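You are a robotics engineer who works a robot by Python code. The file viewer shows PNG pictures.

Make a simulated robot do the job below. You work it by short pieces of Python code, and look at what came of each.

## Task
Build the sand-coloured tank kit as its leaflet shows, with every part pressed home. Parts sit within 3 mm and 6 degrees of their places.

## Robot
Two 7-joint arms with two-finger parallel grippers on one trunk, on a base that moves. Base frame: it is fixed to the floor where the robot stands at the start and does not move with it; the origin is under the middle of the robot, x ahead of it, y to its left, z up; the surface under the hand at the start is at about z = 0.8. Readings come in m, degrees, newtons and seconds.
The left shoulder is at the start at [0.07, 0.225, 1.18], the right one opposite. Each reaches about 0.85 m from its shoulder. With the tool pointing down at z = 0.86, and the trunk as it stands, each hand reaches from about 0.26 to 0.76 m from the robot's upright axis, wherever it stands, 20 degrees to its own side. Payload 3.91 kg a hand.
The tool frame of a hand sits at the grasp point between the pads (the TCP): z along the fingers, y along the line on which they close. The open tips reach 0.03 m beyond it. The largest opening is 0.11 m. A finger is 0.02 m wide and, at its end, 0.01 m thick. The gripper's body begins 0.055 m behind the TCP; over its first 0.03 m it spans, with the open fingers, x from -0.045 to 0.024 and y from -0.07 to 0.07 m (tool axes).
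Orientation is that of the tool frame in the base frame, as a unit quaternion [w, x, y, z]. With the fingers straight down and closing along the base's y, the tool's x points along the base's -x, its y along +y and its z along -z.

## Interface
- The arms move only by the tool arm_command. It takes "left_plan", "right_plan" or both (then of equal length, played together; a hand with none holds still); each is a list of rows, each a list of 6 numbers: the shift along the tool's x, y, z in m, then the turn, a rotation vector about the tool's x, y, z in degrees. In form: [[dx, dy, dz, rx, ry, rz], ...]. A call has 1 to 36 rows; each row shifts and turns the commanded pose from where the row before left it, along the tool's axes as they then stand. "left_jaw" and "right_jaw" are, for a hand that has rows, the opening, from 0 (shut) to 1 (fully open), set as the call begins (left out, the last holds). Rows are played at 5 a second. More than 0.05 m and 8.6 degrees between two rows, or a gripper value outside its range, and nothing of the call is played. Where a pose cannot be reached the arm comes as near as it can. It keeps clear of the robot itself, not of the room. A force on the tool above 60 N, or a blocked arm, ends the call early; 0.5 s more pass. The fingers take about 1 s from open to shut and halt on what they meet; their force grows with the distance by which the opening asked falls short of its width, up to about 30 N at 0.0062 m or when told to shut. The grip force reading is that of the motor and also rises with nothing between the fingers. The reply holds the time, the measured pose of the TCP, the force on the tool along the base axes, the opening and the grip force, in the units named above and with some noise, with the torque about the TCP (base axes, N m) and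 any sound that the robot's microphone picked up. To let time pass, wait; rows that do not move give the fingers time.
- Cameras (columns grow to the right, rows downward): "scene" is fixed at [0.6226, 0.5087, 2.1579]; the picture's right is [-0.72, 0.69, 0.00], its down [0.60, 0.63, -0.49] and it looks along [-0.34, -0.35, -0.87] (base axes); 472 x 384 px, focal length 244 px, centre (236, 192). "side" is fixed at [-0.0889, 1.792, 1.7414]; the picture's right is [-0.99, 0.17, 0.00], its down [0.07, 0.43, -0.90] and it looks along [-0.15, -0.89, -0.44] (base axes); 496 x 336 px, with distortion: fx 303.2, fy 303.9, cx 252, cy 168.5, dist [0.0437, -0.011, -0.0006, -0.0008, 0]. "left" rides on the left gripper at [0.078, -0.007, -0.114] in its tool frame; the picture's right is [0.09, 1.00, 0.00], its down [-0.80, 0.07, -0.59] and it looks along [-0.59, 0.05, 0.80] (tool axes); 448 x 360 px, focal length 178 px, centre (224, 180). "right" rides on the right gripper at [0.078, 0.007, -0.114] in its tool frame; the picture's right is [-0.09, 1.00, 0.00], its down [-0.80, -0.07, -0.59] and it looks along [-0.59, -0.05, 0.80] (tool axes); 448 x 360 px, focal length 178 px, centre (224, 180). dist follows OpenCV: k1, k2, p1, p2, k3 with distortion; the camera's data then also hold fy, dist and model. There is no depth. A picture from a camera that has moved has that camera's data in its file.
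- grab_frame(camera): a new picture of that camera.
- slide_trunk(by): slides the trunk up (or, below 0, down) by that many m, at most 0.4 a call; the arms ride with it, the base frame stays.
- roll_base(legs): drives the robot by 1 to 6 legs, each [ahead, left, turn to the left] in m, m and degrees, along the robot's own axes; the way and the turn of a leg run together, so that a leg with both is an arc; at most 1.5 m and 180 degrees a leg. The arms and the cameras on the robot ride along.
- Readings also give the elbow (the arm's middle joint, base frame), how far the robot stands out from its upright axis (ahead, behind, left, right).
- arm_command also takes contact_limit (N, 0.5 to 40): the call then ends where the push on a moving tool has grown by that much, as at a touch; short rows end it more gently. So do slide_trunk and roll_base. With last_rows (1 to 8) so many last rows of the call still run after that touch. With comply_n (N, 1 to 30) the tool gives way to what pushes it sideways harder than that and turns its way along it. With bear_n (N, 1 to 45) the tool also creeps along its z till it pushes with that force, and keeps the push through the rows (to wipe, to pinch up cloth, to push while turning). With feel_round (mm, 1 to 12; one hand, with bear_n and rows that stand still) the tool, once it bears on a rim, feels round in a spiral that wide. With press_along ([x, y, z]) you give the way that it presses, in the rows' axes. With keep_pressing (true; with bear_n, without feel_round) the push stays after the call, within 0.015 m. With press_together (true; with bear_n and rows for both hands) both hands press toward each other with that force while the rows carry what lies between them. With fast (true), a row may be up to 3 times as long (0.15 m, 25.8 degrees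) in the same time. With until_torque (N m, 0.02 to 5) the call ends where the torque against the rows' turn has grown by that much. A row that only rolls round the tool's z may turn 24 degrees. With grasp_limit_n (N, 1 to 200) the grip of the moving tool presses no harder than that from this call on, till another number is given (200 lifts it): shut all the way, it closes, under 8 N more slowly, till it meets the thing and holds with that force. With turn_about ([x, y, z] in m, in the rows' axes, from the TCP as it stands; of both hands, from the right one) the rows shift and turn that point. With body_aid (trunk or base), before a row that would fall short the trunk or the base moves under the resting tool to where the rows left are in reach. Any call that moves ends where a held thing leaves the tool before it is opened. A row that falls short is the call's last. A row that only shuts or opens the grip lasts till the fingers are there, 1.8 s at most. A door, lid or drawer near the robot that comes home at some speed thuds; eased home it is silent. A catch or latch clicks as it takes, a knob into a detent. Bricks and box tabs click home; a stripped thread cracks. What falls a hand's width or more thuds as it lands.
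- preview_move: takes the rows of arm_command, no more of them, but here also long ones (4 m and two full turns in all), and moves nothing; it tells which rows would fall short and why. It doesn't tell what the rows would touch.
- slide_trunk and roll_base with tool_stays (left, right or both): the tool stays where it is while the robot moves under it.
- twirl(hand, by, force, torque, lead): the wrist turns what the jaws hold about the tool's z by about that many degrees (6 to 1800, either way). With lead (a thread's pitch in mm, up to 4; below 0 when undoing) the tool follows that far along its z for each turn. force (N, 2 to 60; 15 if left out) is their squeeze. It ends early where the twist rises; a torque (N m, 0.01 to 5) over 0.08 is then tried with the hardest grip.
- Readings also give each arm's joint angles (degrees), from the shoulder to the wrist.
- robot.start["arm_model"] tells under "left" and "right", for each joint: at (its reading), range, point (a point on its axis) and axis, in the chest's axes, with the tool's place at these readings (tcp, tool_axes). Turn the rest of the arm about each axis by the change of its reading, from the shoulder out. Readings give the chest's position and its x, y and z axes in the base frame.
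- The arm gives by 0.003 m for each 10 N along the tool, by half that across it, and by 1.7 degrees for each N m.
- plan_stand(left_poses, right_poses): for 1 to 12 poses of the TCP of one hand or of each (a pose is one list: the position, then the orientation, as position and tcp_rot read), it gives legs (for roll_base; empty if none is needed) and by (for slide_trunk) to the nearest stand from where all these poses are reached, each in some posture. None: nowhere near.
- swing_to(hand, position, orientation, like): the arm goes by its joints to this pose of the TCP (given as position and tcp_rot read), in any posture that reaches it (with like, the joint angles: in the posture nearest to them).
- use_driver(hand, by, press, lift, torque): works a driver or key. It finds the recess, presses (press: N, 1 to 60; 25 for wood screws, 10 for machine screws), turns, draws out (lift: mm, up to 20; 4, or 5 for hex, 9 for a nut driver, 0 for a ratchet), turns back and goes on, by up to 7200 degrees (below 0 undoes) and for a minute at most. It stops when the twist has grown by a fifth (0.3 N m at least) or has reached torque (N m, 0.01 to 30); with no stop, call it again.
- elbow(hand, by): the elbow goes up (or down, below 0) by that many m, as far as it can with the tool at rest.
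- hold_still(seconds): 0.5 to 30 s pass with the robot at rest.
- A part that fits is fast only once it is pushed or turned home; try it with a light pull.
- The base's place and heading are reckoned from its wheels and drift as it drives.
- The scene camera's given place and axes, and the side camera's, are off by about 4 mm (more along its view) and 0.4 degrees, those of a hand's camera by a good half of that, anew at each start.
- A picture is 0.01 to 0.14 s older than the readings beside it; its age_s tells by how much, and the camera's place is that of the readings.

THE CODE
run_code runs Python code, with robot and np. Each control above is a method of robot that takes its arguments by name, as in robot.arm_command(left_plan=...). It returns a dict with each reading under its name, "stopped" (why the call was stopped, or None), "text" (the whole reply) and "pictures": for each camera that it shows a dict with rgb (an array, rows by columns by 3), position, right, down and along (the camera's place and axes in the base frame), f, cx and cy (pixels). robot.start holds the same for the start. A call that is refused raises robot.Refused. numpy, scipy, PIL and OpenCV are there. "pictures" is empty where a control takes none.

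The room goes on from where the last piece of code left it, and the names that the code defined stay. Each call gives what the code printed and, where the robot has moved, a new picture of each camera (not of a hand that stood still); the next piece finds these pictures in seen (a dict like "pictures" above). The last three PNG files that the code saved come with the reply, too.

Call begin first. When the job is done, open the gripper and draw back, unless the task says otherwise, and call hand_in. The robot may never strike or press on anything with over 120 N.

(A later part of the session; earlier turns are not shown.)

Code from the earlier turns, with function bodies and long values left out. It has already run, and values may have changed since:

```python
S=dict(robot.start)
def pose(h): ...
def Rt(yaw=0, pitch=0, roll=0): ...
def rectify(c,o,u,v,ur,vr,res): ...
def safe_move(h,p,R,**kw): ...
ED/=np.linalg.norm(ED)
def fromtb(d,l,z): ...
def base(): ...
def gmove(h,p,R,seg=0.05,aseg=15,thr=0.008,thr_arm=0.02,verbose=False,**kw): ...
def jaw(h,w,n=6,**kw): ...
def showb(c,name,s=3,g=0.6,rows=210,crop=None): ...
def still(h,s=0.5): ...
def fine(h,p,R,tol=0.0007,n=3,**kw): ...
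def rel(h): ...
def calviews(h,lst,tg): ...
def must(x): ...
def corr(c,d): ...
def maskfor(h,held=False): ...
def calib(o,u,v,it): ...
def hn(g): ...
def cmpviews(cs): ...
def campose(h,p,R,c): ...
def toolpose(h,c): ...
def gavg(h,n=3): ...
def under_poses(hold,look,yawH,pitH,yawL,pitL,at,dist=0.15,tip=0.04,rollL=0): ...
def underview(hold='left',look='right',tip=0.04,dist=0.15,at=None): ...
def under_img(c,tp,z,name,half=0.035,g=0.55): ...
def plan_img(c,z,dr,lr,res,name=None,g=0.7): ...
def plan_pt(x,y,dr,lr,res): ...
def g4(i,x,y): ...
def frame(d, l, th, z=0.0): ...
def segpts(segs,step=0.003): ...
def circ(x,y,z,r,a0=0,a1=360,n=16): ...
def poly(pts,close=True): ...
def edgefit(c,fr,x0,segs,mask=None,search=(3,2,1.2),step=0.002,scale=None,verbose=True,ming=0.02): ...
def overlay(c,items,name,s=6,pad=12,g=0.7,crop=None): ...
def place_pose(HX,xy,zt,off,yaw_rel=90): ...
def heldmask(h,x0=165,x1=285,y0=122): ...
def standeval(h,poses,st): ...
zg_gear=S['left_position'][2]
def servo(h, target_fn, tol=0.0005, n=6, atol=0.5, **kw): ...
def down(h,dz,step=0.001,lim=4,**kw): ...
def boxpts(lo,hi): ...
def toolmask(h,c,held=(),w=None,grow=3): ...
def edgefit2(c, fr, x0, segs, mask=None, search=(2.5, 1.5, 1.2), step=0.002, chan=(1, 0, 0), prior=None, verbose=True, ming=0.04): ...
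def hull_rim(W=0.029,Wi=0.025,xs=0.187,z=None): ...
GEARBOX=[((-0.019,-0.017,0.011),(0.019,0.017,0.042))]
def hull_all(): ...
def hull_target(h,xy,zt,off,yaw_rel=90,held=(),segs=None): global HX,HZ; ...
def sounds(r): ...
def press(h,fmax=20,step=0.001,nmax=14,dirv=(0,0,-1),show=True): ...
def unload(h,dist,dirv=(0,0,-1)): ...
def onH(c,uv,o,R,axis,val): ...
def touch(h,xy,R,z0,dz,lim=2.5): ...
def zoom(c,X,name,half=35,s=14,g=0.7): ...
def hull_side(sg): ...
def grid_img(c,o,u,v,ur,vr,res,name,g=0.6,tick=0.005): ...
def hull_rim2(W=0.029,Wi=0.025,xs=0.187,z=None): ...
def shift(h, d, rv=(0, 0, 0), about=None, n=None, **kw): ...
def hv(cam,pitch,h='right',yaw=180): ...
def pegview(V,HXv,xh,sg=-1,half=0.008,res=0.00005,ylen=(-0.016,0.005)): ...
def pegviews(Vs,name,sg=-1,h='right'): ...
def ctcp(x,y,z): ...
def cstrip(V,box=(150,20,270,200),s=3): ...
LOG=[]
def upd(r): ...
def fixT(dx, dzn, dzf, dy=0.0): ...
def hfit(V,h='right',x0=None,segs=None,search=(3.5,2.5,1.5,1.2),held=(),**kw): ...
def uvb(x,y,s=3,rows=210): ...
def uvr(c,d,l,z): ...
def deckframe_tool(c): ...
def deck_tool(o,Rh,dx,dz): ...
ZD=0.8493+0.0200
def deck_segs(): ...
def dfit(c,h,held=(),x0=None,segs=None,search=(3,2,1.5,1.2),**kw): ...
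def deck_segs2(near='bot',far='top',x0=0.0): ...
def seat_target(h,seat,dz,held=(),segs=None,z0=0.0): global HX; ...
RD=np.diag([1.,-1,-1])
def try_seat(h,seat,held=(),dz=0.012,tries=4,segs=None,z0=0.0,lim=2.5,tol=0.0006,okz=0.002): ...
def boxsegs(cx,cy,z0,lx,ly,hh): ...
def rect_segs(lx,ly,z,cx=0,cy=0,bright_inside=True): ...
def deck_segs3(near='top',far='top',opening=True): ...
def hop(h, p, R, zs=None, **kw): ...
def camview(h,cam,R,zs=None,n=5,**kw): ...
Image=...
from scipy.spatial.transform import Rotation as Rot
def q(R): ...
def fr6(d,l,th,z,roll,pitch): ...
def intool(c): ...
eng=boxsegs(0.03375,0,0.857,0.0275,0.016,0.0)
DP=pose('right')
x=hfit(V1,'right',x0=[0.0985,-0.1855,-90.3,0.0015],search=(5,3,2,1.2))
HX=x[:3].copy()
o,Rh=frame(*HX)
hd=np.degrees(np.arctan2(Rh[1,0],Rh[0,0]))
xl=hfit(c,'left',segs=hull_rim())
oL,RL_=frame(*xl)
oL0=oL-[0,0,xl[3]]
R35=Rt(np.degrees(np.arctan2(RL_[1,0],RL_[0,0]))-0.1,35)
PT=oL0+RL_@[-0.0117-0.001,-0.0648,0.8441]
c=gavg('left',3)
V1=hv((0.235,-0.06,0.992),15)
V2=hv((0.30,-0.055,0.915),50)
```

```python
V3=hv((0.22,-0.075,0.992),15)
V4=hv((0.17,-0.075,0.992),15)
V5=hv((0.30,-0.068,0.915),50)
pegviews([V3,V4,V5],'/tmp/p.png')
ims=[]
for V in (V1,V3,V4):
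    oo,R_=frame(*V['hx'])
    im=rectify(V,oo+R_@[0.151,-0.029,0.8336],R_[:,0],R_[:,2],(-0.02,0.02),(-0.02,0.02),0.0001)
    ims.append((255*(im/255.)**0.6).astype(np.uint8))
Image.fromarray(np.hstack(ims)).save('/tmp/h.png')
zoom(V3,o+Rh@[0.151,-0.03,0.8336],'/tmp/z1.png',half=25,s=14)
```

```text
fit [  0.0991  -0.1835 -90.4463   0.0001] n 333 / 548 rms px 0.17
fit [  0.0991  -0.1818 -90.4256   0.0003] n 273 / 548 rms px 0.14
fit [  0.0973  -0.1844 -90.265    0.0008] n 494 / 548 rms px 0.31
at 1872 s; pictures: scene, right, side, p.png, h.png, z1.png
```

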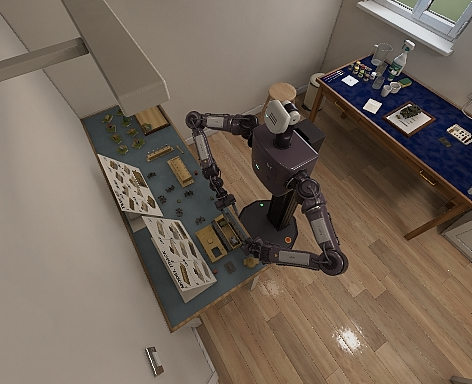

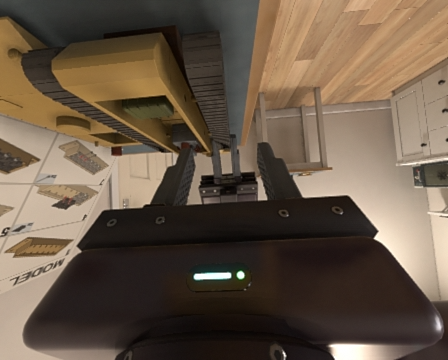

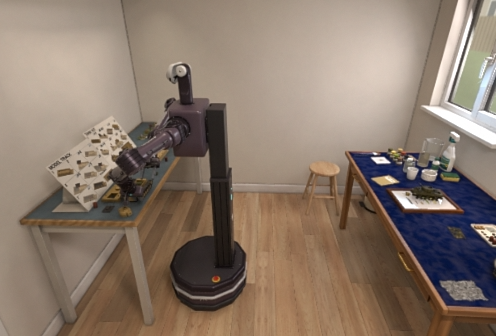

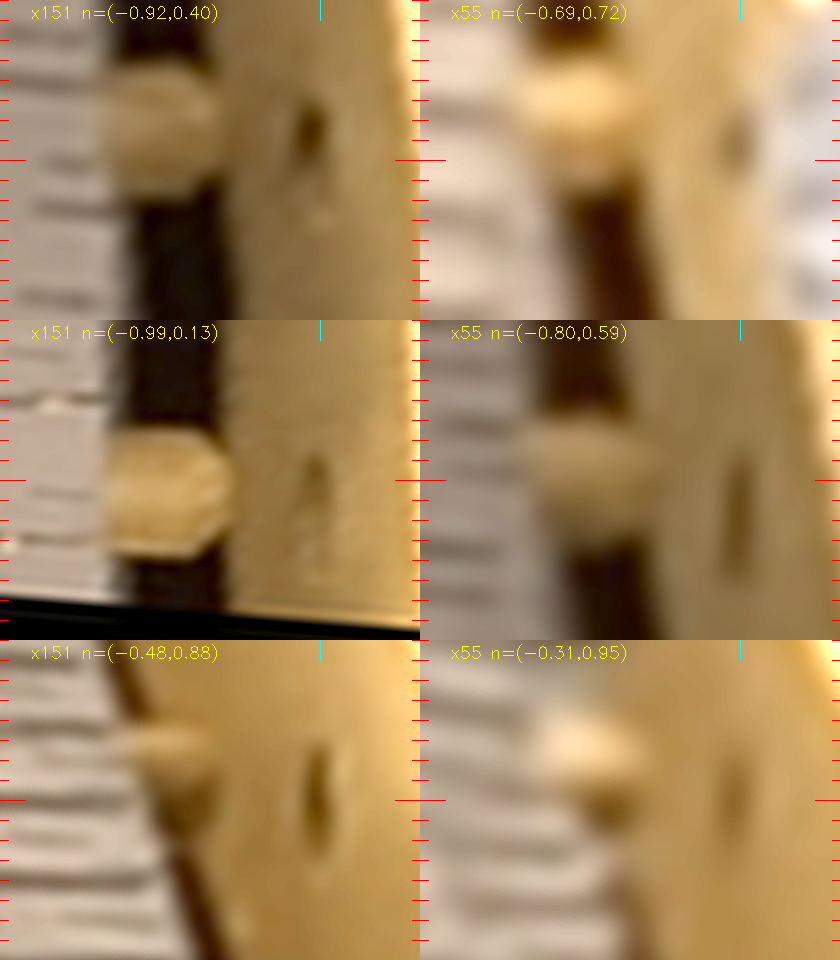

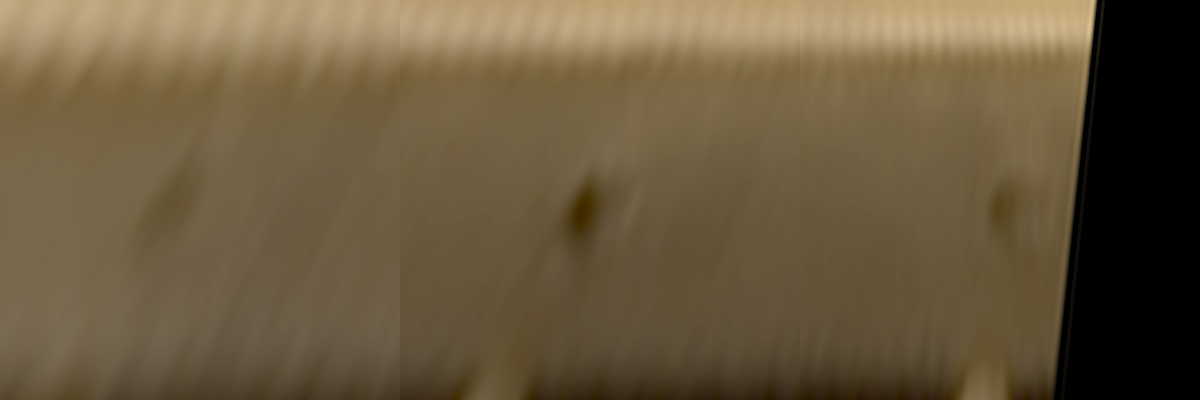

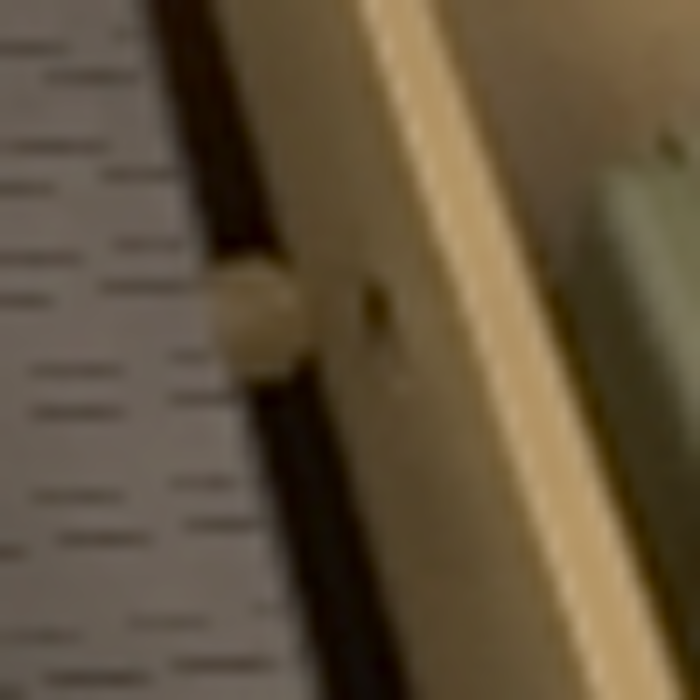

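```python
p0,R0=pose('left')
piv=o+Rh@[0.055,-0.04,0.8336]
ang=np.degrees((1.2-0.5)/96.2)
shift('left',Rh@[0.0013,0.0022,-0.0012],-Rh[:,1]*ang+np.array([0,0,0.55]),about=piv,step=0.001,astep=0.3,contact_limit=3)
still('left')
p1,R1=pose('left');print(Rh.T@(p1-p0)*1000,Rh.T@np.degrees(Rot.from_matrix(R1@R0.T).as_rotvec()))
V2=hv((0.30,-0.058,0.915),50)
V3=hv((0.235,-0.066,0.992),15)
V4=hv((0.185,-0.066,0.992),15)
pegviews([V2,V3,V4],'/tmp/p.png')
grid_img(V3,frame(*V3['hx'])[0]+[0,0,0.848],Rh[:,0],Rh[:,1],(-0.015,0.225),(-0.08,-0.015),0.00018,'/tmp/g1.png')
```

```text
still left [ 0.0461 -0.171   0.8472] F [-0.6, -0.4, -0.4] M [0.02, -0.01, 0.0] w 0.0197
[ 0.7949  2.4286 -1.2   ] [ 0.2123 -0.4442  0.5726]
fit [  0.0983  -0.186  -90.3268  -0.0002] n 481 / 548 rms px 0.34
fit [  0.0977  -0.1829 -90.3825  -0.0009] n 345 / 548 rms px 0.21
fit [  0.0974  -0.1813 -90.3009  -0.0017] n 320 / 548 rms px 0.17
at 1878 s; pictures: scene, right, side, p.png, g1.png
```

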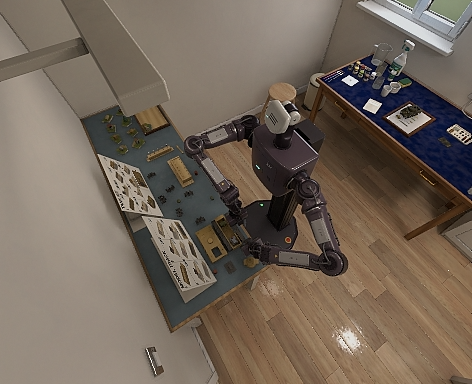

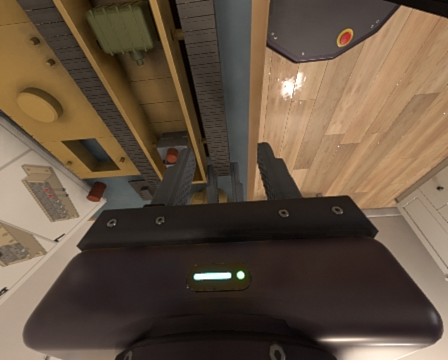

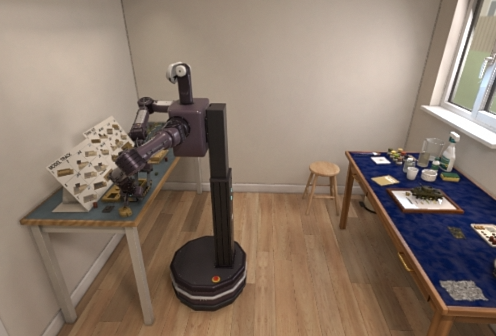

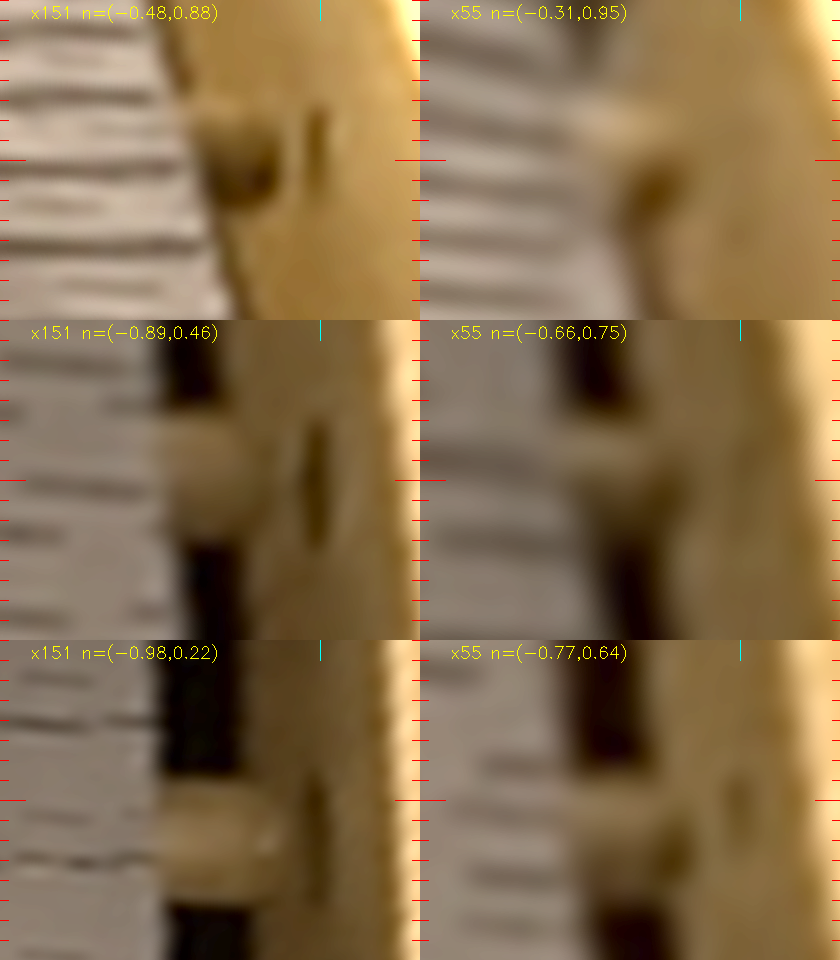

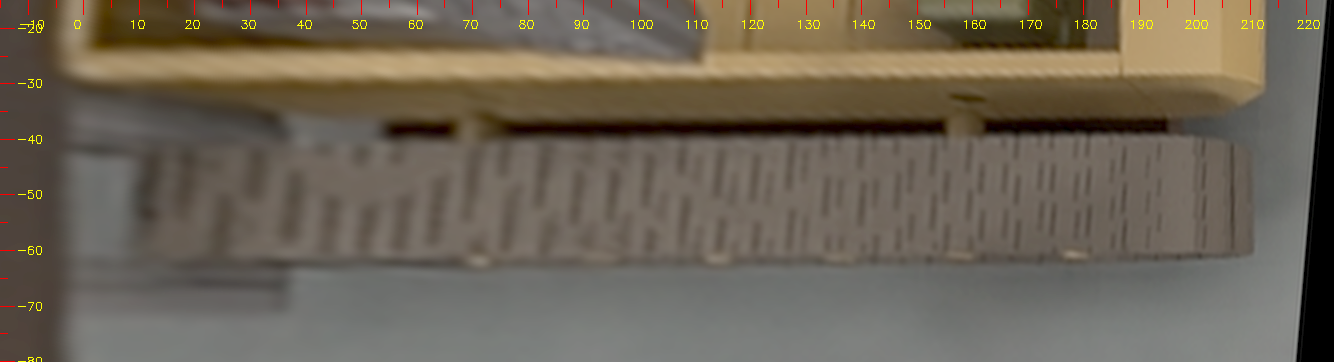

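```python
HX=np.array([0.0977,-0.184,-90.35]);o,Rh=frame(*HX);hd=np.degrees(np.arctan2(Rh[1,0],Rh[0,0]));oR,RR=o.copy(),Rh.copy();RC=Rt(hd+180,18)
must(safe_move('right',ctcp(0.105,-0.0455,0.875),RC,quiet=True,step=0.01))
fine('right',ctcp(0.105,-0.0455,0.862),RC,step=0.005)
down('right',0.036,step=0.002,lim=2.5)
print(RR.T@(pose('right')[0]+0.03*RC[:,2]-oR))
V=gavg('right',3);showb(V,'/tmp/b1.png')
still('left')
```

```text
at [ 0.0513 -0.2975  0.8918] err [-0.1  0.6  1.3] [-0.1  0.2 -0. ]
down -> [ 0.0509 -0.2985  0.8549] F [0.8, -0.3, -0.5] M [-0.01, 0.02, 0.02] w 0.056 free []
[ 0.1055 -0.0461  0.8264]
  still left [ 0.0455 -0.1699  0.8464] F [-1.2, 0.3, 0.4] M [0.08, -0.02, 0.01] w 0.0197
at 1886 s; pictures: scene, right, side, b1.png
```

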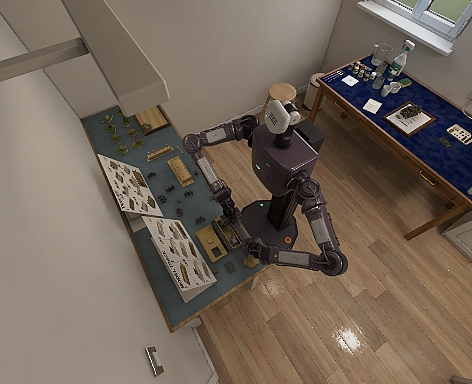

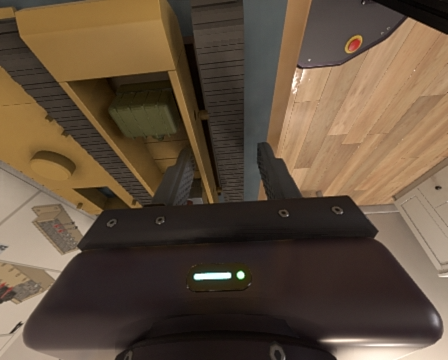

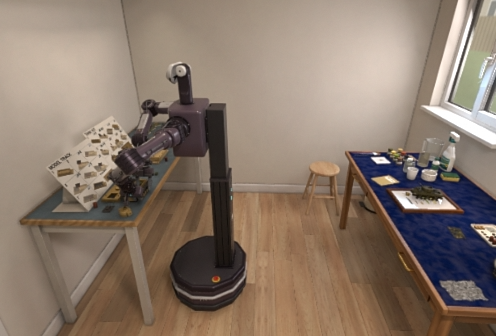

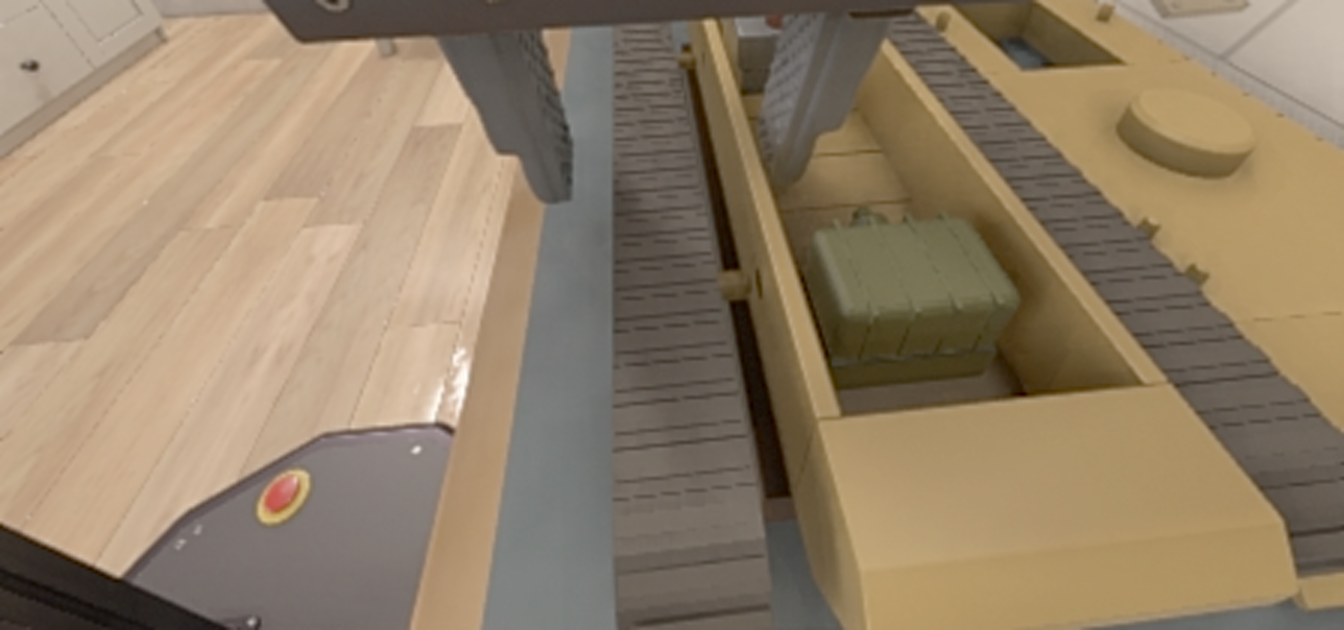

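```python
strips=[cstrip(V,box=(165,0,265,200),s=3)]
for w in (0.046,0.042,0.0385,0.035,0.0317):
    r=upd(robot.arm_command(right_plan=[[0]*6]*6,right_jaw=w/0.11,grasp_limit_n=5))
    print(w,'w',r['right_grip_width'],'gf',r['right_grip_force'],'FR',r['right_force'],'FL',r['left_force'],'ML',r['left_moment'])
    strips.append(cstrip(gavg('right',2),box=(165,0,265,200),s=3))
    if np.linalg.norm(r['left_force'])>6 or np.linalg.norm(r['right_force'])>6: break
Image.fromarray(np.hstack(strips)).save('/tmp/s.png')
```

```text
0.046 w 0.0461 gf 0.1 FR [-0.2, 0.5, 0.7] FL [0.5, 0.5, -0.1] ML [0.08, -0.05, -0.02]
0.042 w 0.0412 gf 0.2 FR [0.3, 1.4, -0.4] FL [0.2, -0.2, -0.2] ML [0.04, -0.04, 0.01]
0.0385 w 0.0382 gf 0.1 FR [0.0, 0.5, 0.1] FL [-0.2, 1.1, -0.1] ML [0.02, -0.01, 0.02]
0.035 w 0.0361 gf 0.1 FR [1.4, -0.1, -0.1] FL [0.1, 0.4, -0.7] ML [0.15, 0.01, -0.01]
0.0317 w 0.0321 gf 0.2 FR [-0.4, 0.0, 0.0] FL [-0.4, -0.3, -0.6] ML [0.1, -0.01, -0.02]
at 1897 s; pictures: scene, right, side, s.png
```

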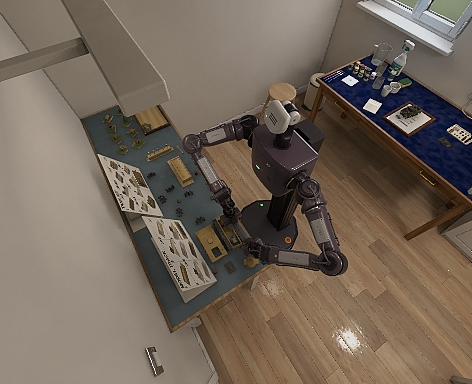

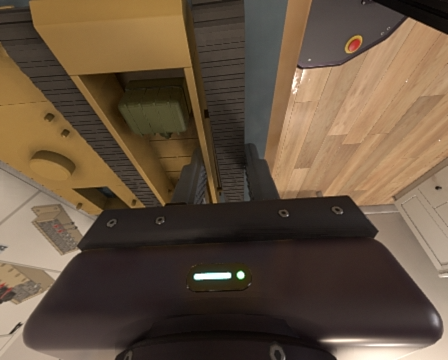

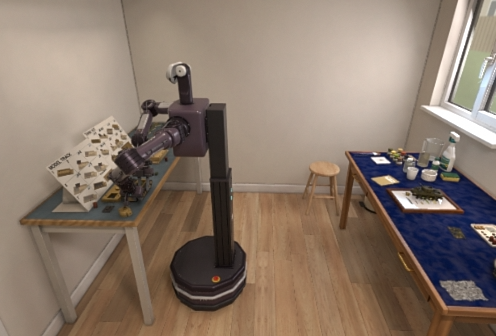

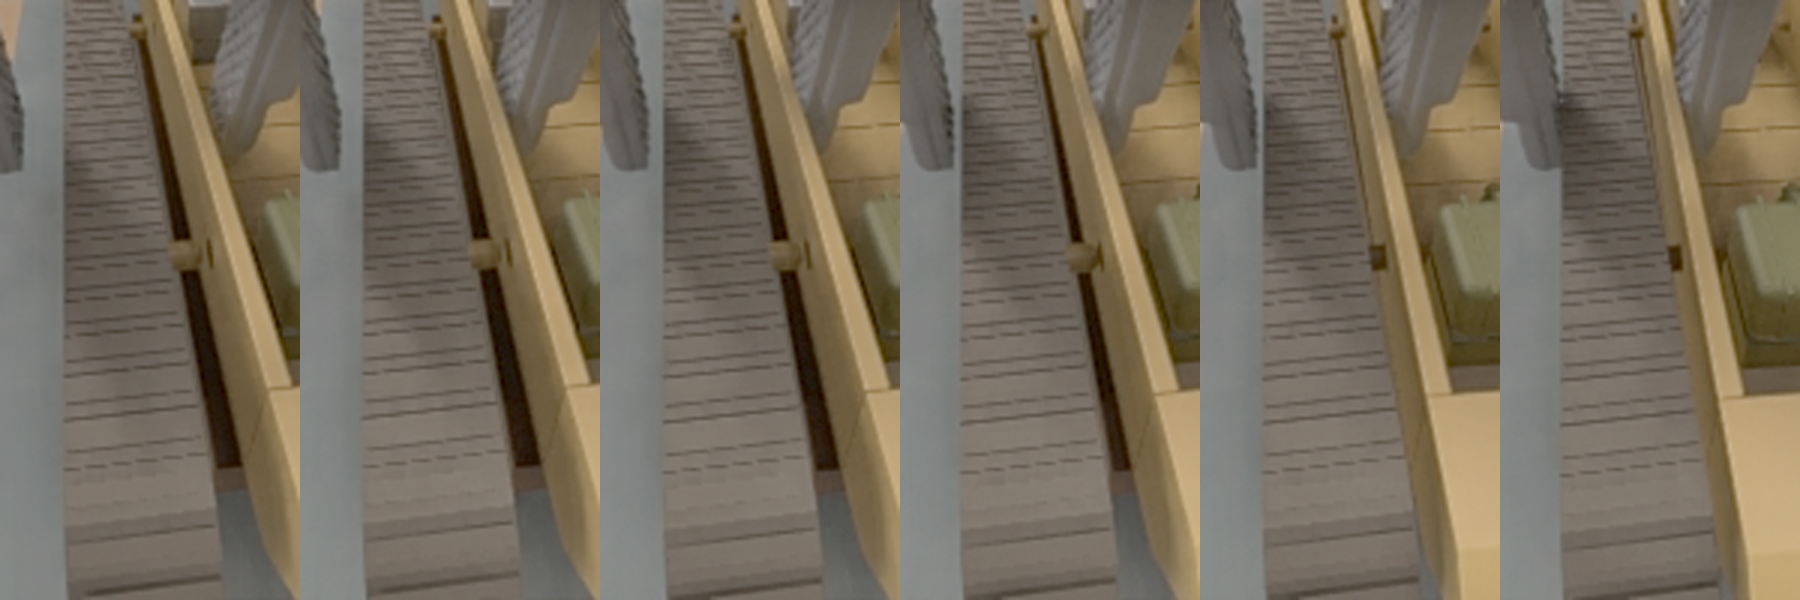

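```python
r=jaw('right',0.0,n=8,grasp_limit_n=5)
print(S['left_force'],S['left_moment'])
strips=[cstrip(gavg('right',2),box=(165,0,265,200),s=3)]
zoom(gavg('right',3),oR+RR@[0.055,-0.035,0.8336],'/tmp/z1.png',half=22,s=16)
c=gavg('left',3);showb(c,'/tmp/b1.png')
```

```text
right t 1903.2 p [0.2787, 0.1161, 0.8551] F [-0.6, -0.6, -1.3] M [-0.03, -0.03, 0.0] w 0.0298 gf 5.2 j [87.8, 16.7, -115.7, 109.5, -47.4, -10.2, 87.6] | stopped: None
   >> right joints allow a turn about the tool's z of: [100.0, -280.0]
[0.3, 0.7, -0.1] [0.05, 0.03, 0.05]
at 1904 s; pictures: scene, side, z1.png, b1.png
```

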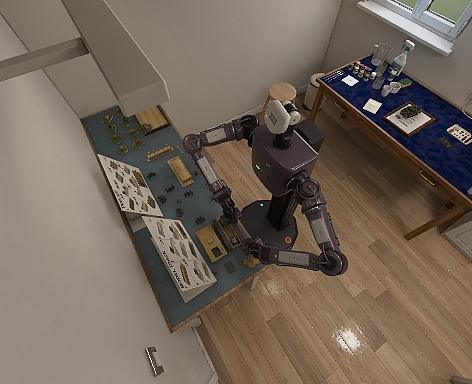

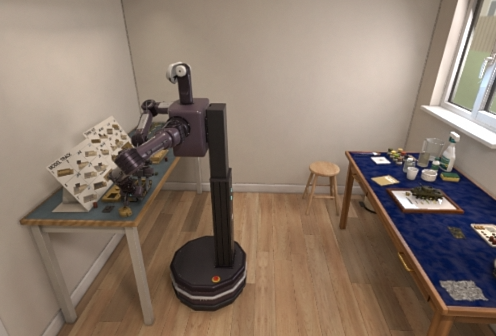

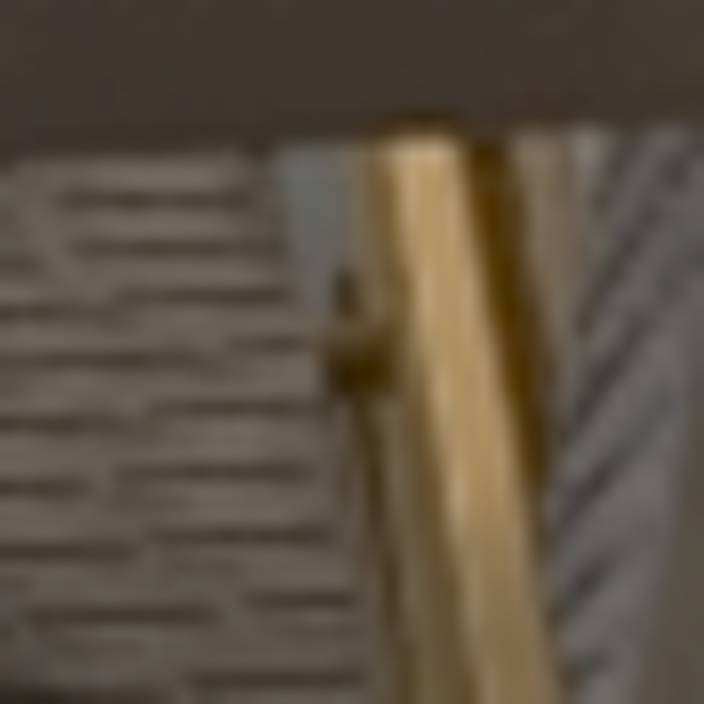

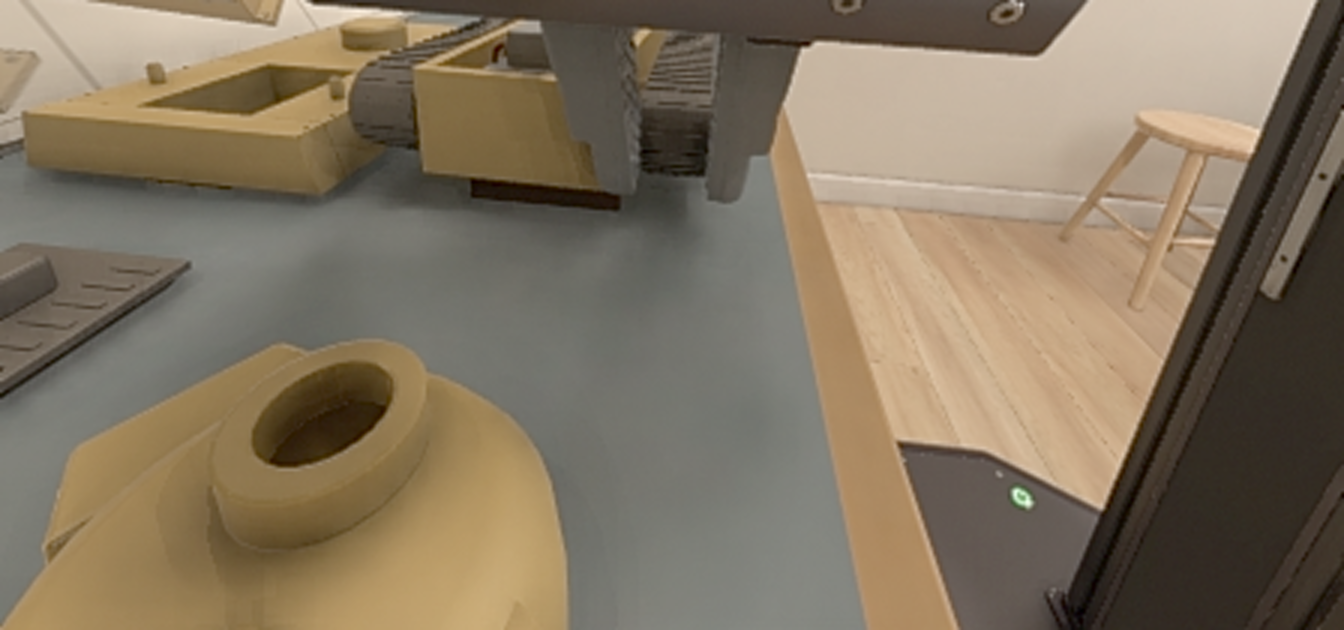

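```python
r=jaw('left',0.0229,n=6)
print(S['right_grip_width'])
r=shift('left',-Rh[:,0]*0.022,step=0.001)
still('right');print(S['right_grip_width'],S['right_grip_force'])
V=gavg('right',3);showb(V,'/tmp/b1.png')
print(LOG[-3:])
```

```text
left t 1907.6 p [0.2987, 0.2428, 0.8474] F [-0.7, 0.4, -1.0] M [0.06, 0.05, 0.02] w 0.0226 gf 0.2 j [82.7, 72.7, -121.5, 120.0, -32.9, 6.9, 39.6] | stopped: None
   >> left joints allow a turn about the tool's z of: [210.0, -130.0]
0.0301
   **  heard: snap t 1912.5
  still right [ 0.0515 -0.2976  0.8549] F [-0.5, -0.4, 1.3] M [-0.04, -0.04, -0.03] w 0.0249
0.0249 7.8
[(1438.9, 'heard: pop'), (1777.3, 'heard: pop'), (1912.5, 'heard: snap')]
at 1914 s; pictures: scene, right, left, side, b1.png
```

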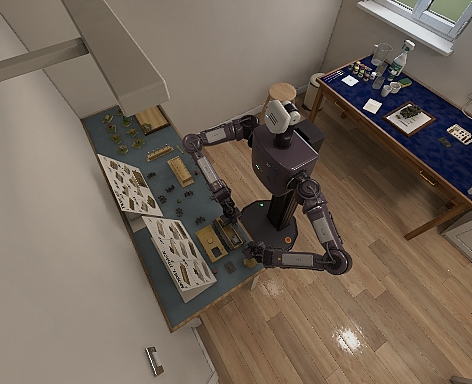

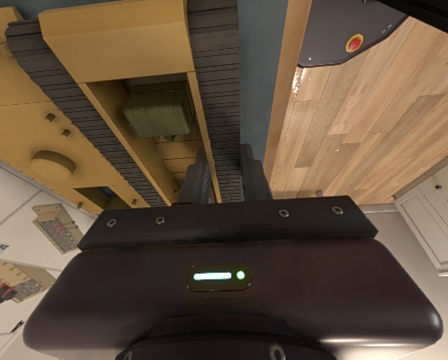

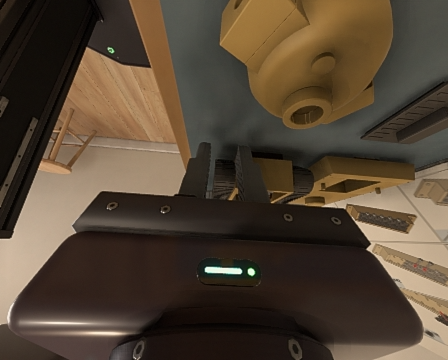

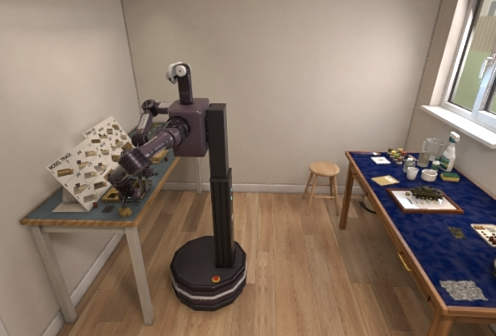

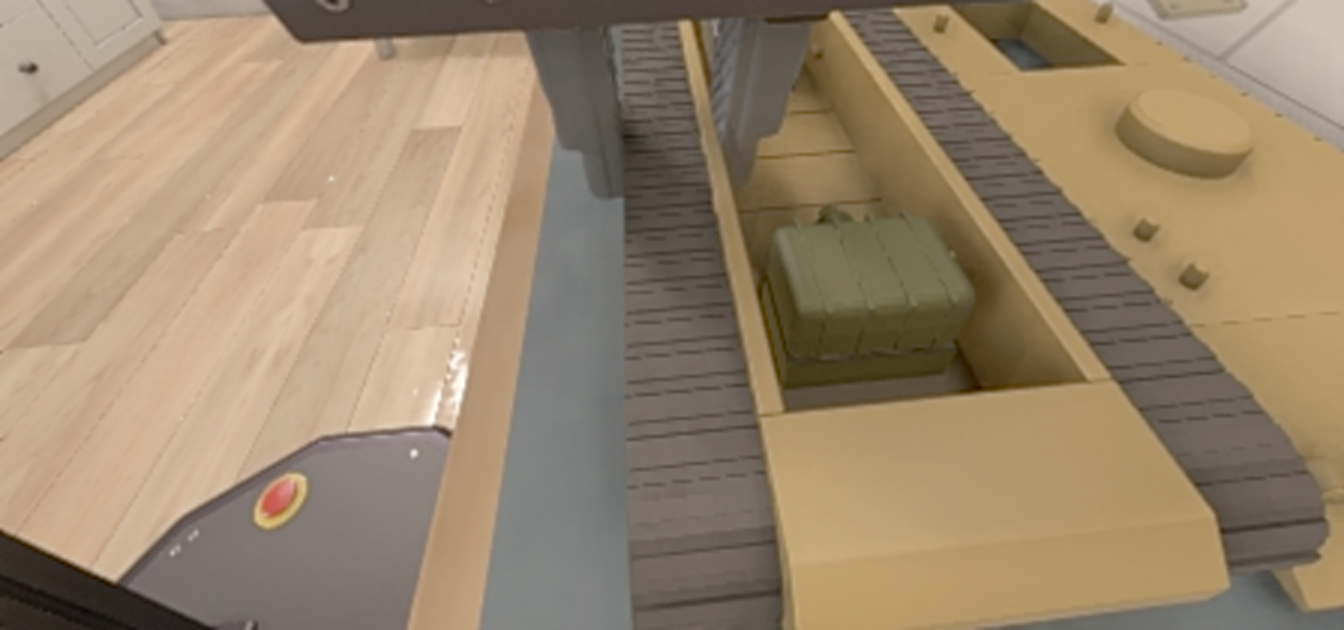

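```python
print(GEARBOX,zg_gear)
r=upd(robot.arm_command(left_plan=[[0,0,-0.008,0,0,0]]*10))
shift('right',ED*0.0025,step=0.0007,contact_limit=5)
jaw('right',0.04)
shift('right',(0,0,0.05),step=0.003)
jaw('right',0.06)
V0=camview('right',fromtb(0.092,-0.184-0.215,1.02),Rt(hd+180,8),zs=0.93)
x=hfit(V0,'right',x0=[0.0915,-0.184,-90.3,0.0005],search=(5,3,2,1.2))
overlay(V0,[(frame(*x),hull_all()+eng,(255,0,0))],'/tmp/o1.png',s=5,g=0.55,pad=35)
```

```text
[((-0.019, -0.017, 0.011), (0.019, 0.017, 0.042))] 0.8409
right t 1921.0 p [0.2802, 0.1157, 0.8552] F [-0.5, -0.3, 0.7] M [-0.01, 0.03, 0.01] w 0.0396 gf 0.0 j [87.8, 17.2, -115.7, 109.4, -47.1, -10.0, 87.1] | stopped: None
   >> right joints allow a turn about the tool's z of: [100.0, -280.0]
right t 1926.5 p [0.2795, 0.1145, 0.9056] F [-0.9, -0.7, 0.2] M [0.01, -0.02, 0.02] w 0.0595 gf 0.0 j [92.9, 18.8, -110.9, 114.1, -52.5, -6.4, 91.9] | stopped: None
   >> right joints allow a turn about the tool's z of: [90.0, -280.0]
fit [  0.0922  -0.1829 -90.3898   0.0003] n 445 / 548 rms px 0.29
at 1929 s; pictures: scene, right, left, side, o1.png
```

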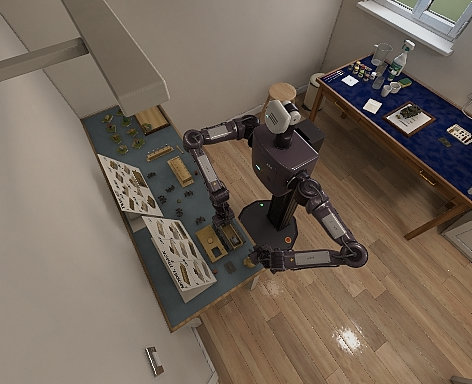

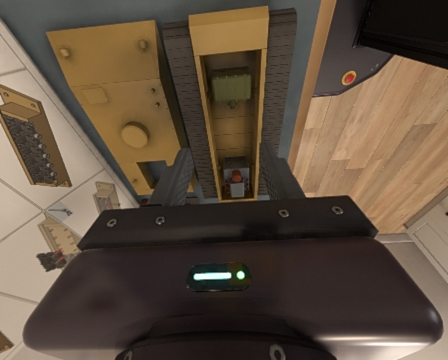

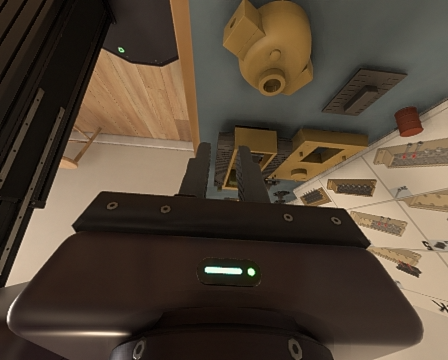

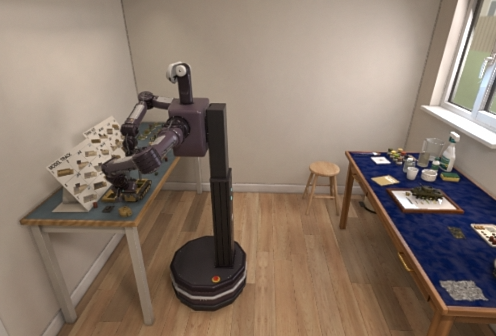

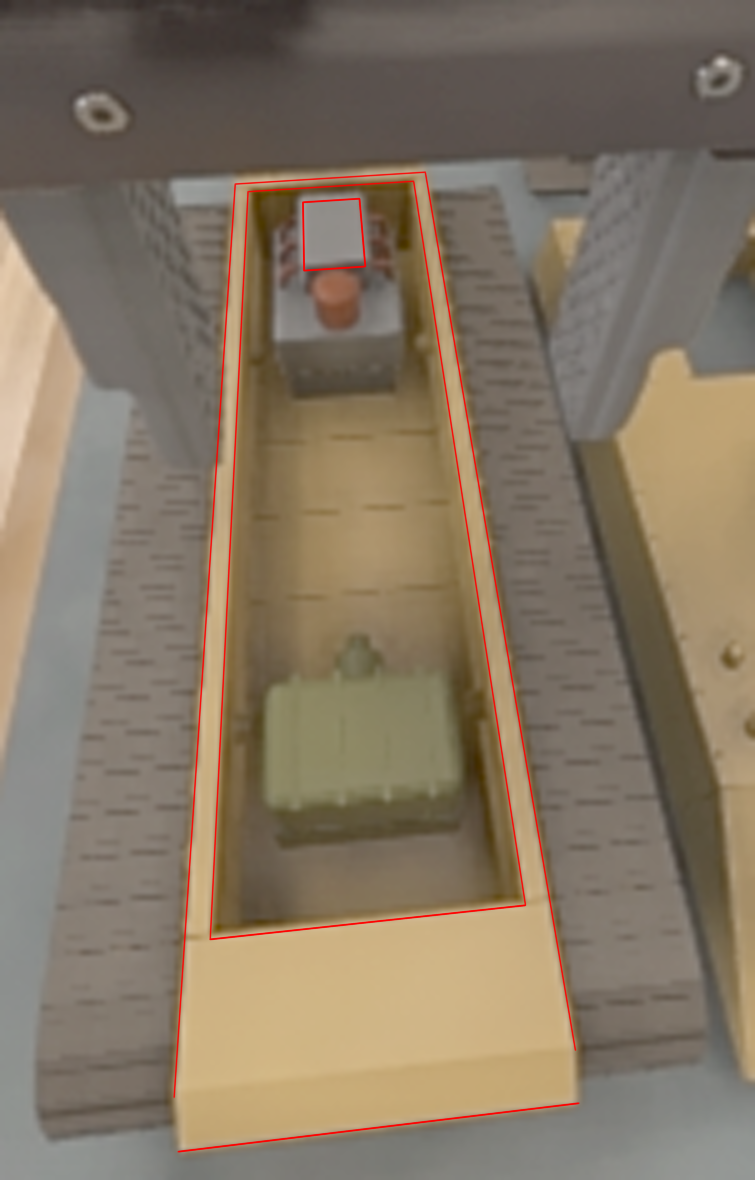

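```python
HX=np.array([0.0922,-0.1835,-90.39]);o,Rh=frame(*HX);hd=np.degrees(np.arctan2(Rh[1,0],Rh[0,0]))
jaw('right',0.004,n=8)
Rr=Rh@RD
hop('right',o+Rh@[0.157,0,0.885],Rr,zs=0.93)
down('right',0.016,step=0.001,lim=2.5)
tot=press('right',fmax=9,step=0.001,nmax=8)
unload('right',tot)
shift('right',(0,0,0.04),step=0.004)
```

```text
right t 1935.4 p [0.3254, 0.1004, 0.9187] F [0.1, -0.7, -0.6] M [-0.02, 0.02, 0.01] w 0.0055 gf 0.1 j [98.5, 10.5, -111.4, 102.8, -61.0, 3.5, 91.9] | stopped: None
   >> right joints allow a turn about the tool's z of: [90.0, -290.0]
down -> [ 0.0912 -0.3405  0.8777] F [-0.1, 0.7, -0.9] M [0.0, -0.01, -0.01] w 0.0055 STOP []
   [ 0.0914 -0.3406  0.8775] F [-0.4, 0.4, 3.2] M [-0.03, 0.0, 0.03] w 0.0055 []
   [ 0.0915 -0.3405  0.8775] F [-0.7, -0.1, 4.3] M [-0.05, 0.04, -0.01] w 0.0055 []
   [ 0.0915 -0.3404  0.8774] F [-0.6, -2.1, 6.2] M [-0.01, 0.07, 0.01] w 0.0055 []
   [ 0.0915 -0.3403  0.8774] F [0.5, -2.7, 9.7] M [-0.07, 0.05, 0.0] w 0.0055 []
  unloaded [ 0.0923 -0.3407  0.878 ] F [0.1, 0.2, 0.9] []
at 1949 s; pictures: scene, right, side
```

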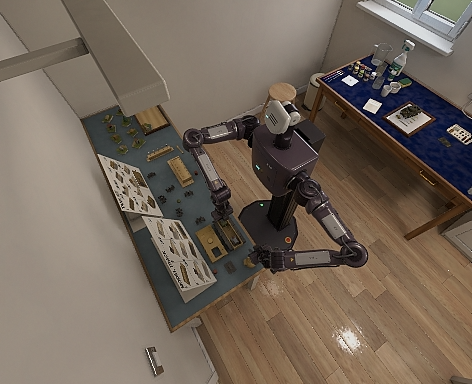

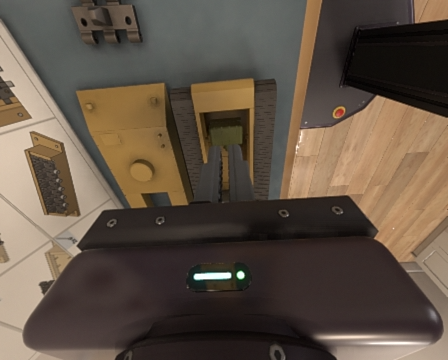

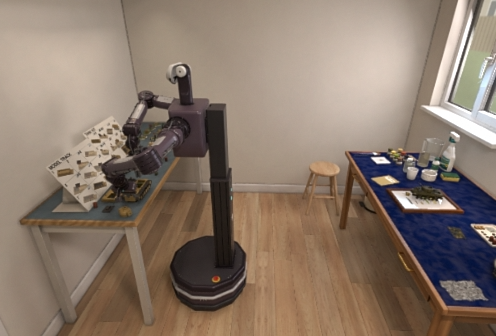

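```python
jaw('right',0.046)
hop('right',DP[0]+[0,0,0.022],DP[1],zs=0.94)
upd(robot.hold_still(seconds=0.5))
c=gavg('right',4)
zD=0.806-0.8493
xdk=dfit(c,'right',x0=[0.2092,-0.1835,-90.6,zD],segs=deck_segs2('top','top'),search=(4,3,2,1.2))
od,Rd=frame(*xdk);print(Rd.T@(c['tool'][0]-od))
overlay(c,[((od,Rd),deck_segs2('top','top')+circ(0.1116,0,ZD+0.012,0.01475),(255,0,0))],'/tmp/o1.png',s=4,g=0.6)
```

```text
right t 1950.6 p [0.3096, 0.0648, 0.9165] F [0.6, -0.8, -0.1] M [-0.02, 0.0, -0.02] w 0.0454 gf 0.0 j [100.3, 10.5, -112.6, 105.4, -67.3, 4.2, 93.6] | stopped: None
   >> right joints allow a turn about the tool's z of: [80.0, -260.0]
fit [  0.2102  -0.1844 -90.8041  -0.045 ] n 210 / 360 rms px 0.26
[ 0.1125 -0.0013  0.9217]
at 1956 s; pictures: scene, right, side, o1.png
```

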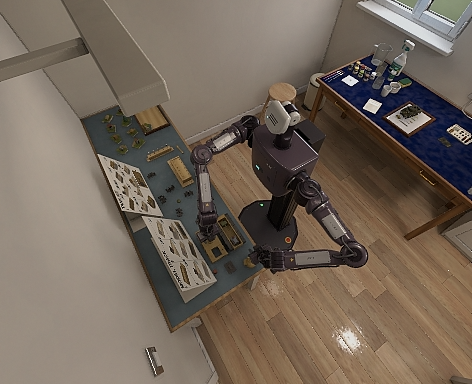

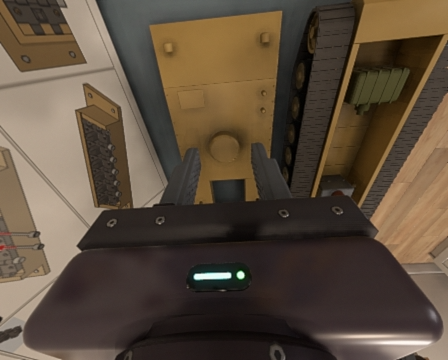

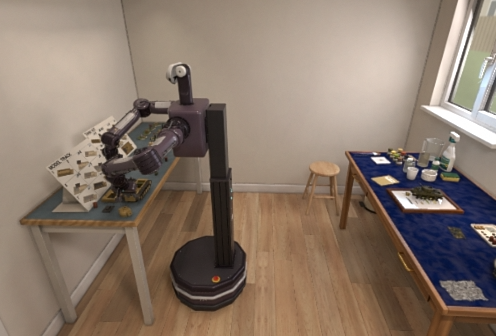

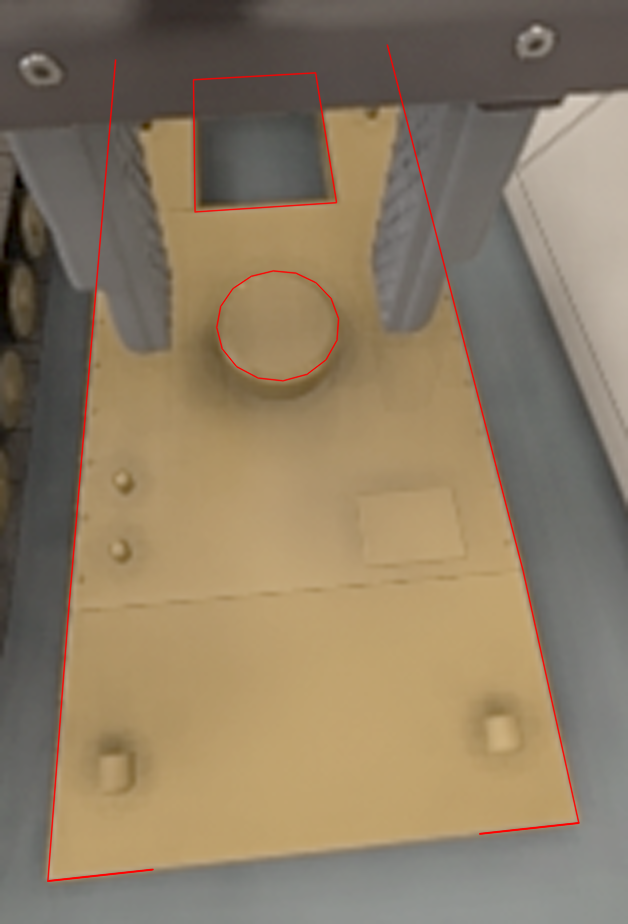

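```python
pg=od+Rd@[0.1116,0,0];pg[2]=0.8568
fine('right',pg+[0,0,0.011],Rd@RD,step=0.004)
down('right',0.011,step=0.001,lim=2.5)
jaw('right',0.0,n=8,grasp_limit_n=10)
jaw('right',0.0,n=4,grasp_limit_n=200)
zgd=pose('right')[0][2];print(zgd)
shift('right',(0,0,0.01),step=0.001)
shift('right',(0,0,0.065),step=0.004)
still('right')
c=gavg('right',4)
def intoolR(c):
    p,R=c['tool']
    def fr(x,y,th,z):
        B=R@RD.T
        Q=Rot.from_euler('z',th,degrees=True).as_matrix()
        piv=np.array([0.1116,0,ZD+0.0312])
        return p+B@np.array([x,y,z])-B@Q@piv,B@Q
    return fr
xi=edgefit2(c,intoolR(c),[0,0,0,0],deck_segs2('top','top'),toolmask('right',c,grow=1),search=(3,2,1.5),prior=[0.002,0.002,2,0.002])
overlay(c,[(intoolR(c)(*xi),deck_segs2('top','top')+circ(0.1116,0,ZD+0.012,0.01475),(255,0,0))],'/tmp/o1.png',s=4,g=0.6)
```

```text
at [ 0.2088 -0.2954  0.8672] err [ 0.3  0.5 -0.6] [ 0.   0.3 -0. ]
down -> [ 0.2093 -0.2942  0.8573] F [-0.3, -1.0, 0.4] M [0.05, 0.02, 0.03] w 0.0454 free []
right t 1964.0 p [0.4334, 0.086, 0.8574] F [-0.1, 0.1, -0.8] M [-0.01, -0.01, 0.0] w 0.0294 gf 8.2 j [91.8, -5.7, -119.9, 65.9, -62.4, 13.7, 74.8] | stopped: None
   >> right joints allow a turn about the tool's z of: [110.0, -270.0]
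right t 1964.9 p [0.4336, 0.0861, 0.8575] F [0.8, -0.3, 0.7] M [0.0, 0.01, 0.0] w 0.0287 gf 28.8 j [91.8, -5.9, -120.0, 65.7, -62.6, 13.8, 74.7] | stopped: None
   >> right joints allow a turn about the tool's z of: [110.0, -270.0]
0.8575
  still right [ 0.2108 -0.2959  0.9314] F [0.4, 0.3, -0.4] M [-0.03, 0.0, 0.02] w 0.0287
fit [0.001  0.0008 0.0285 0.0001] n 167 / 360 rms px 0.36
at 1972 s; pictures: scene, right, side, o1.png
```

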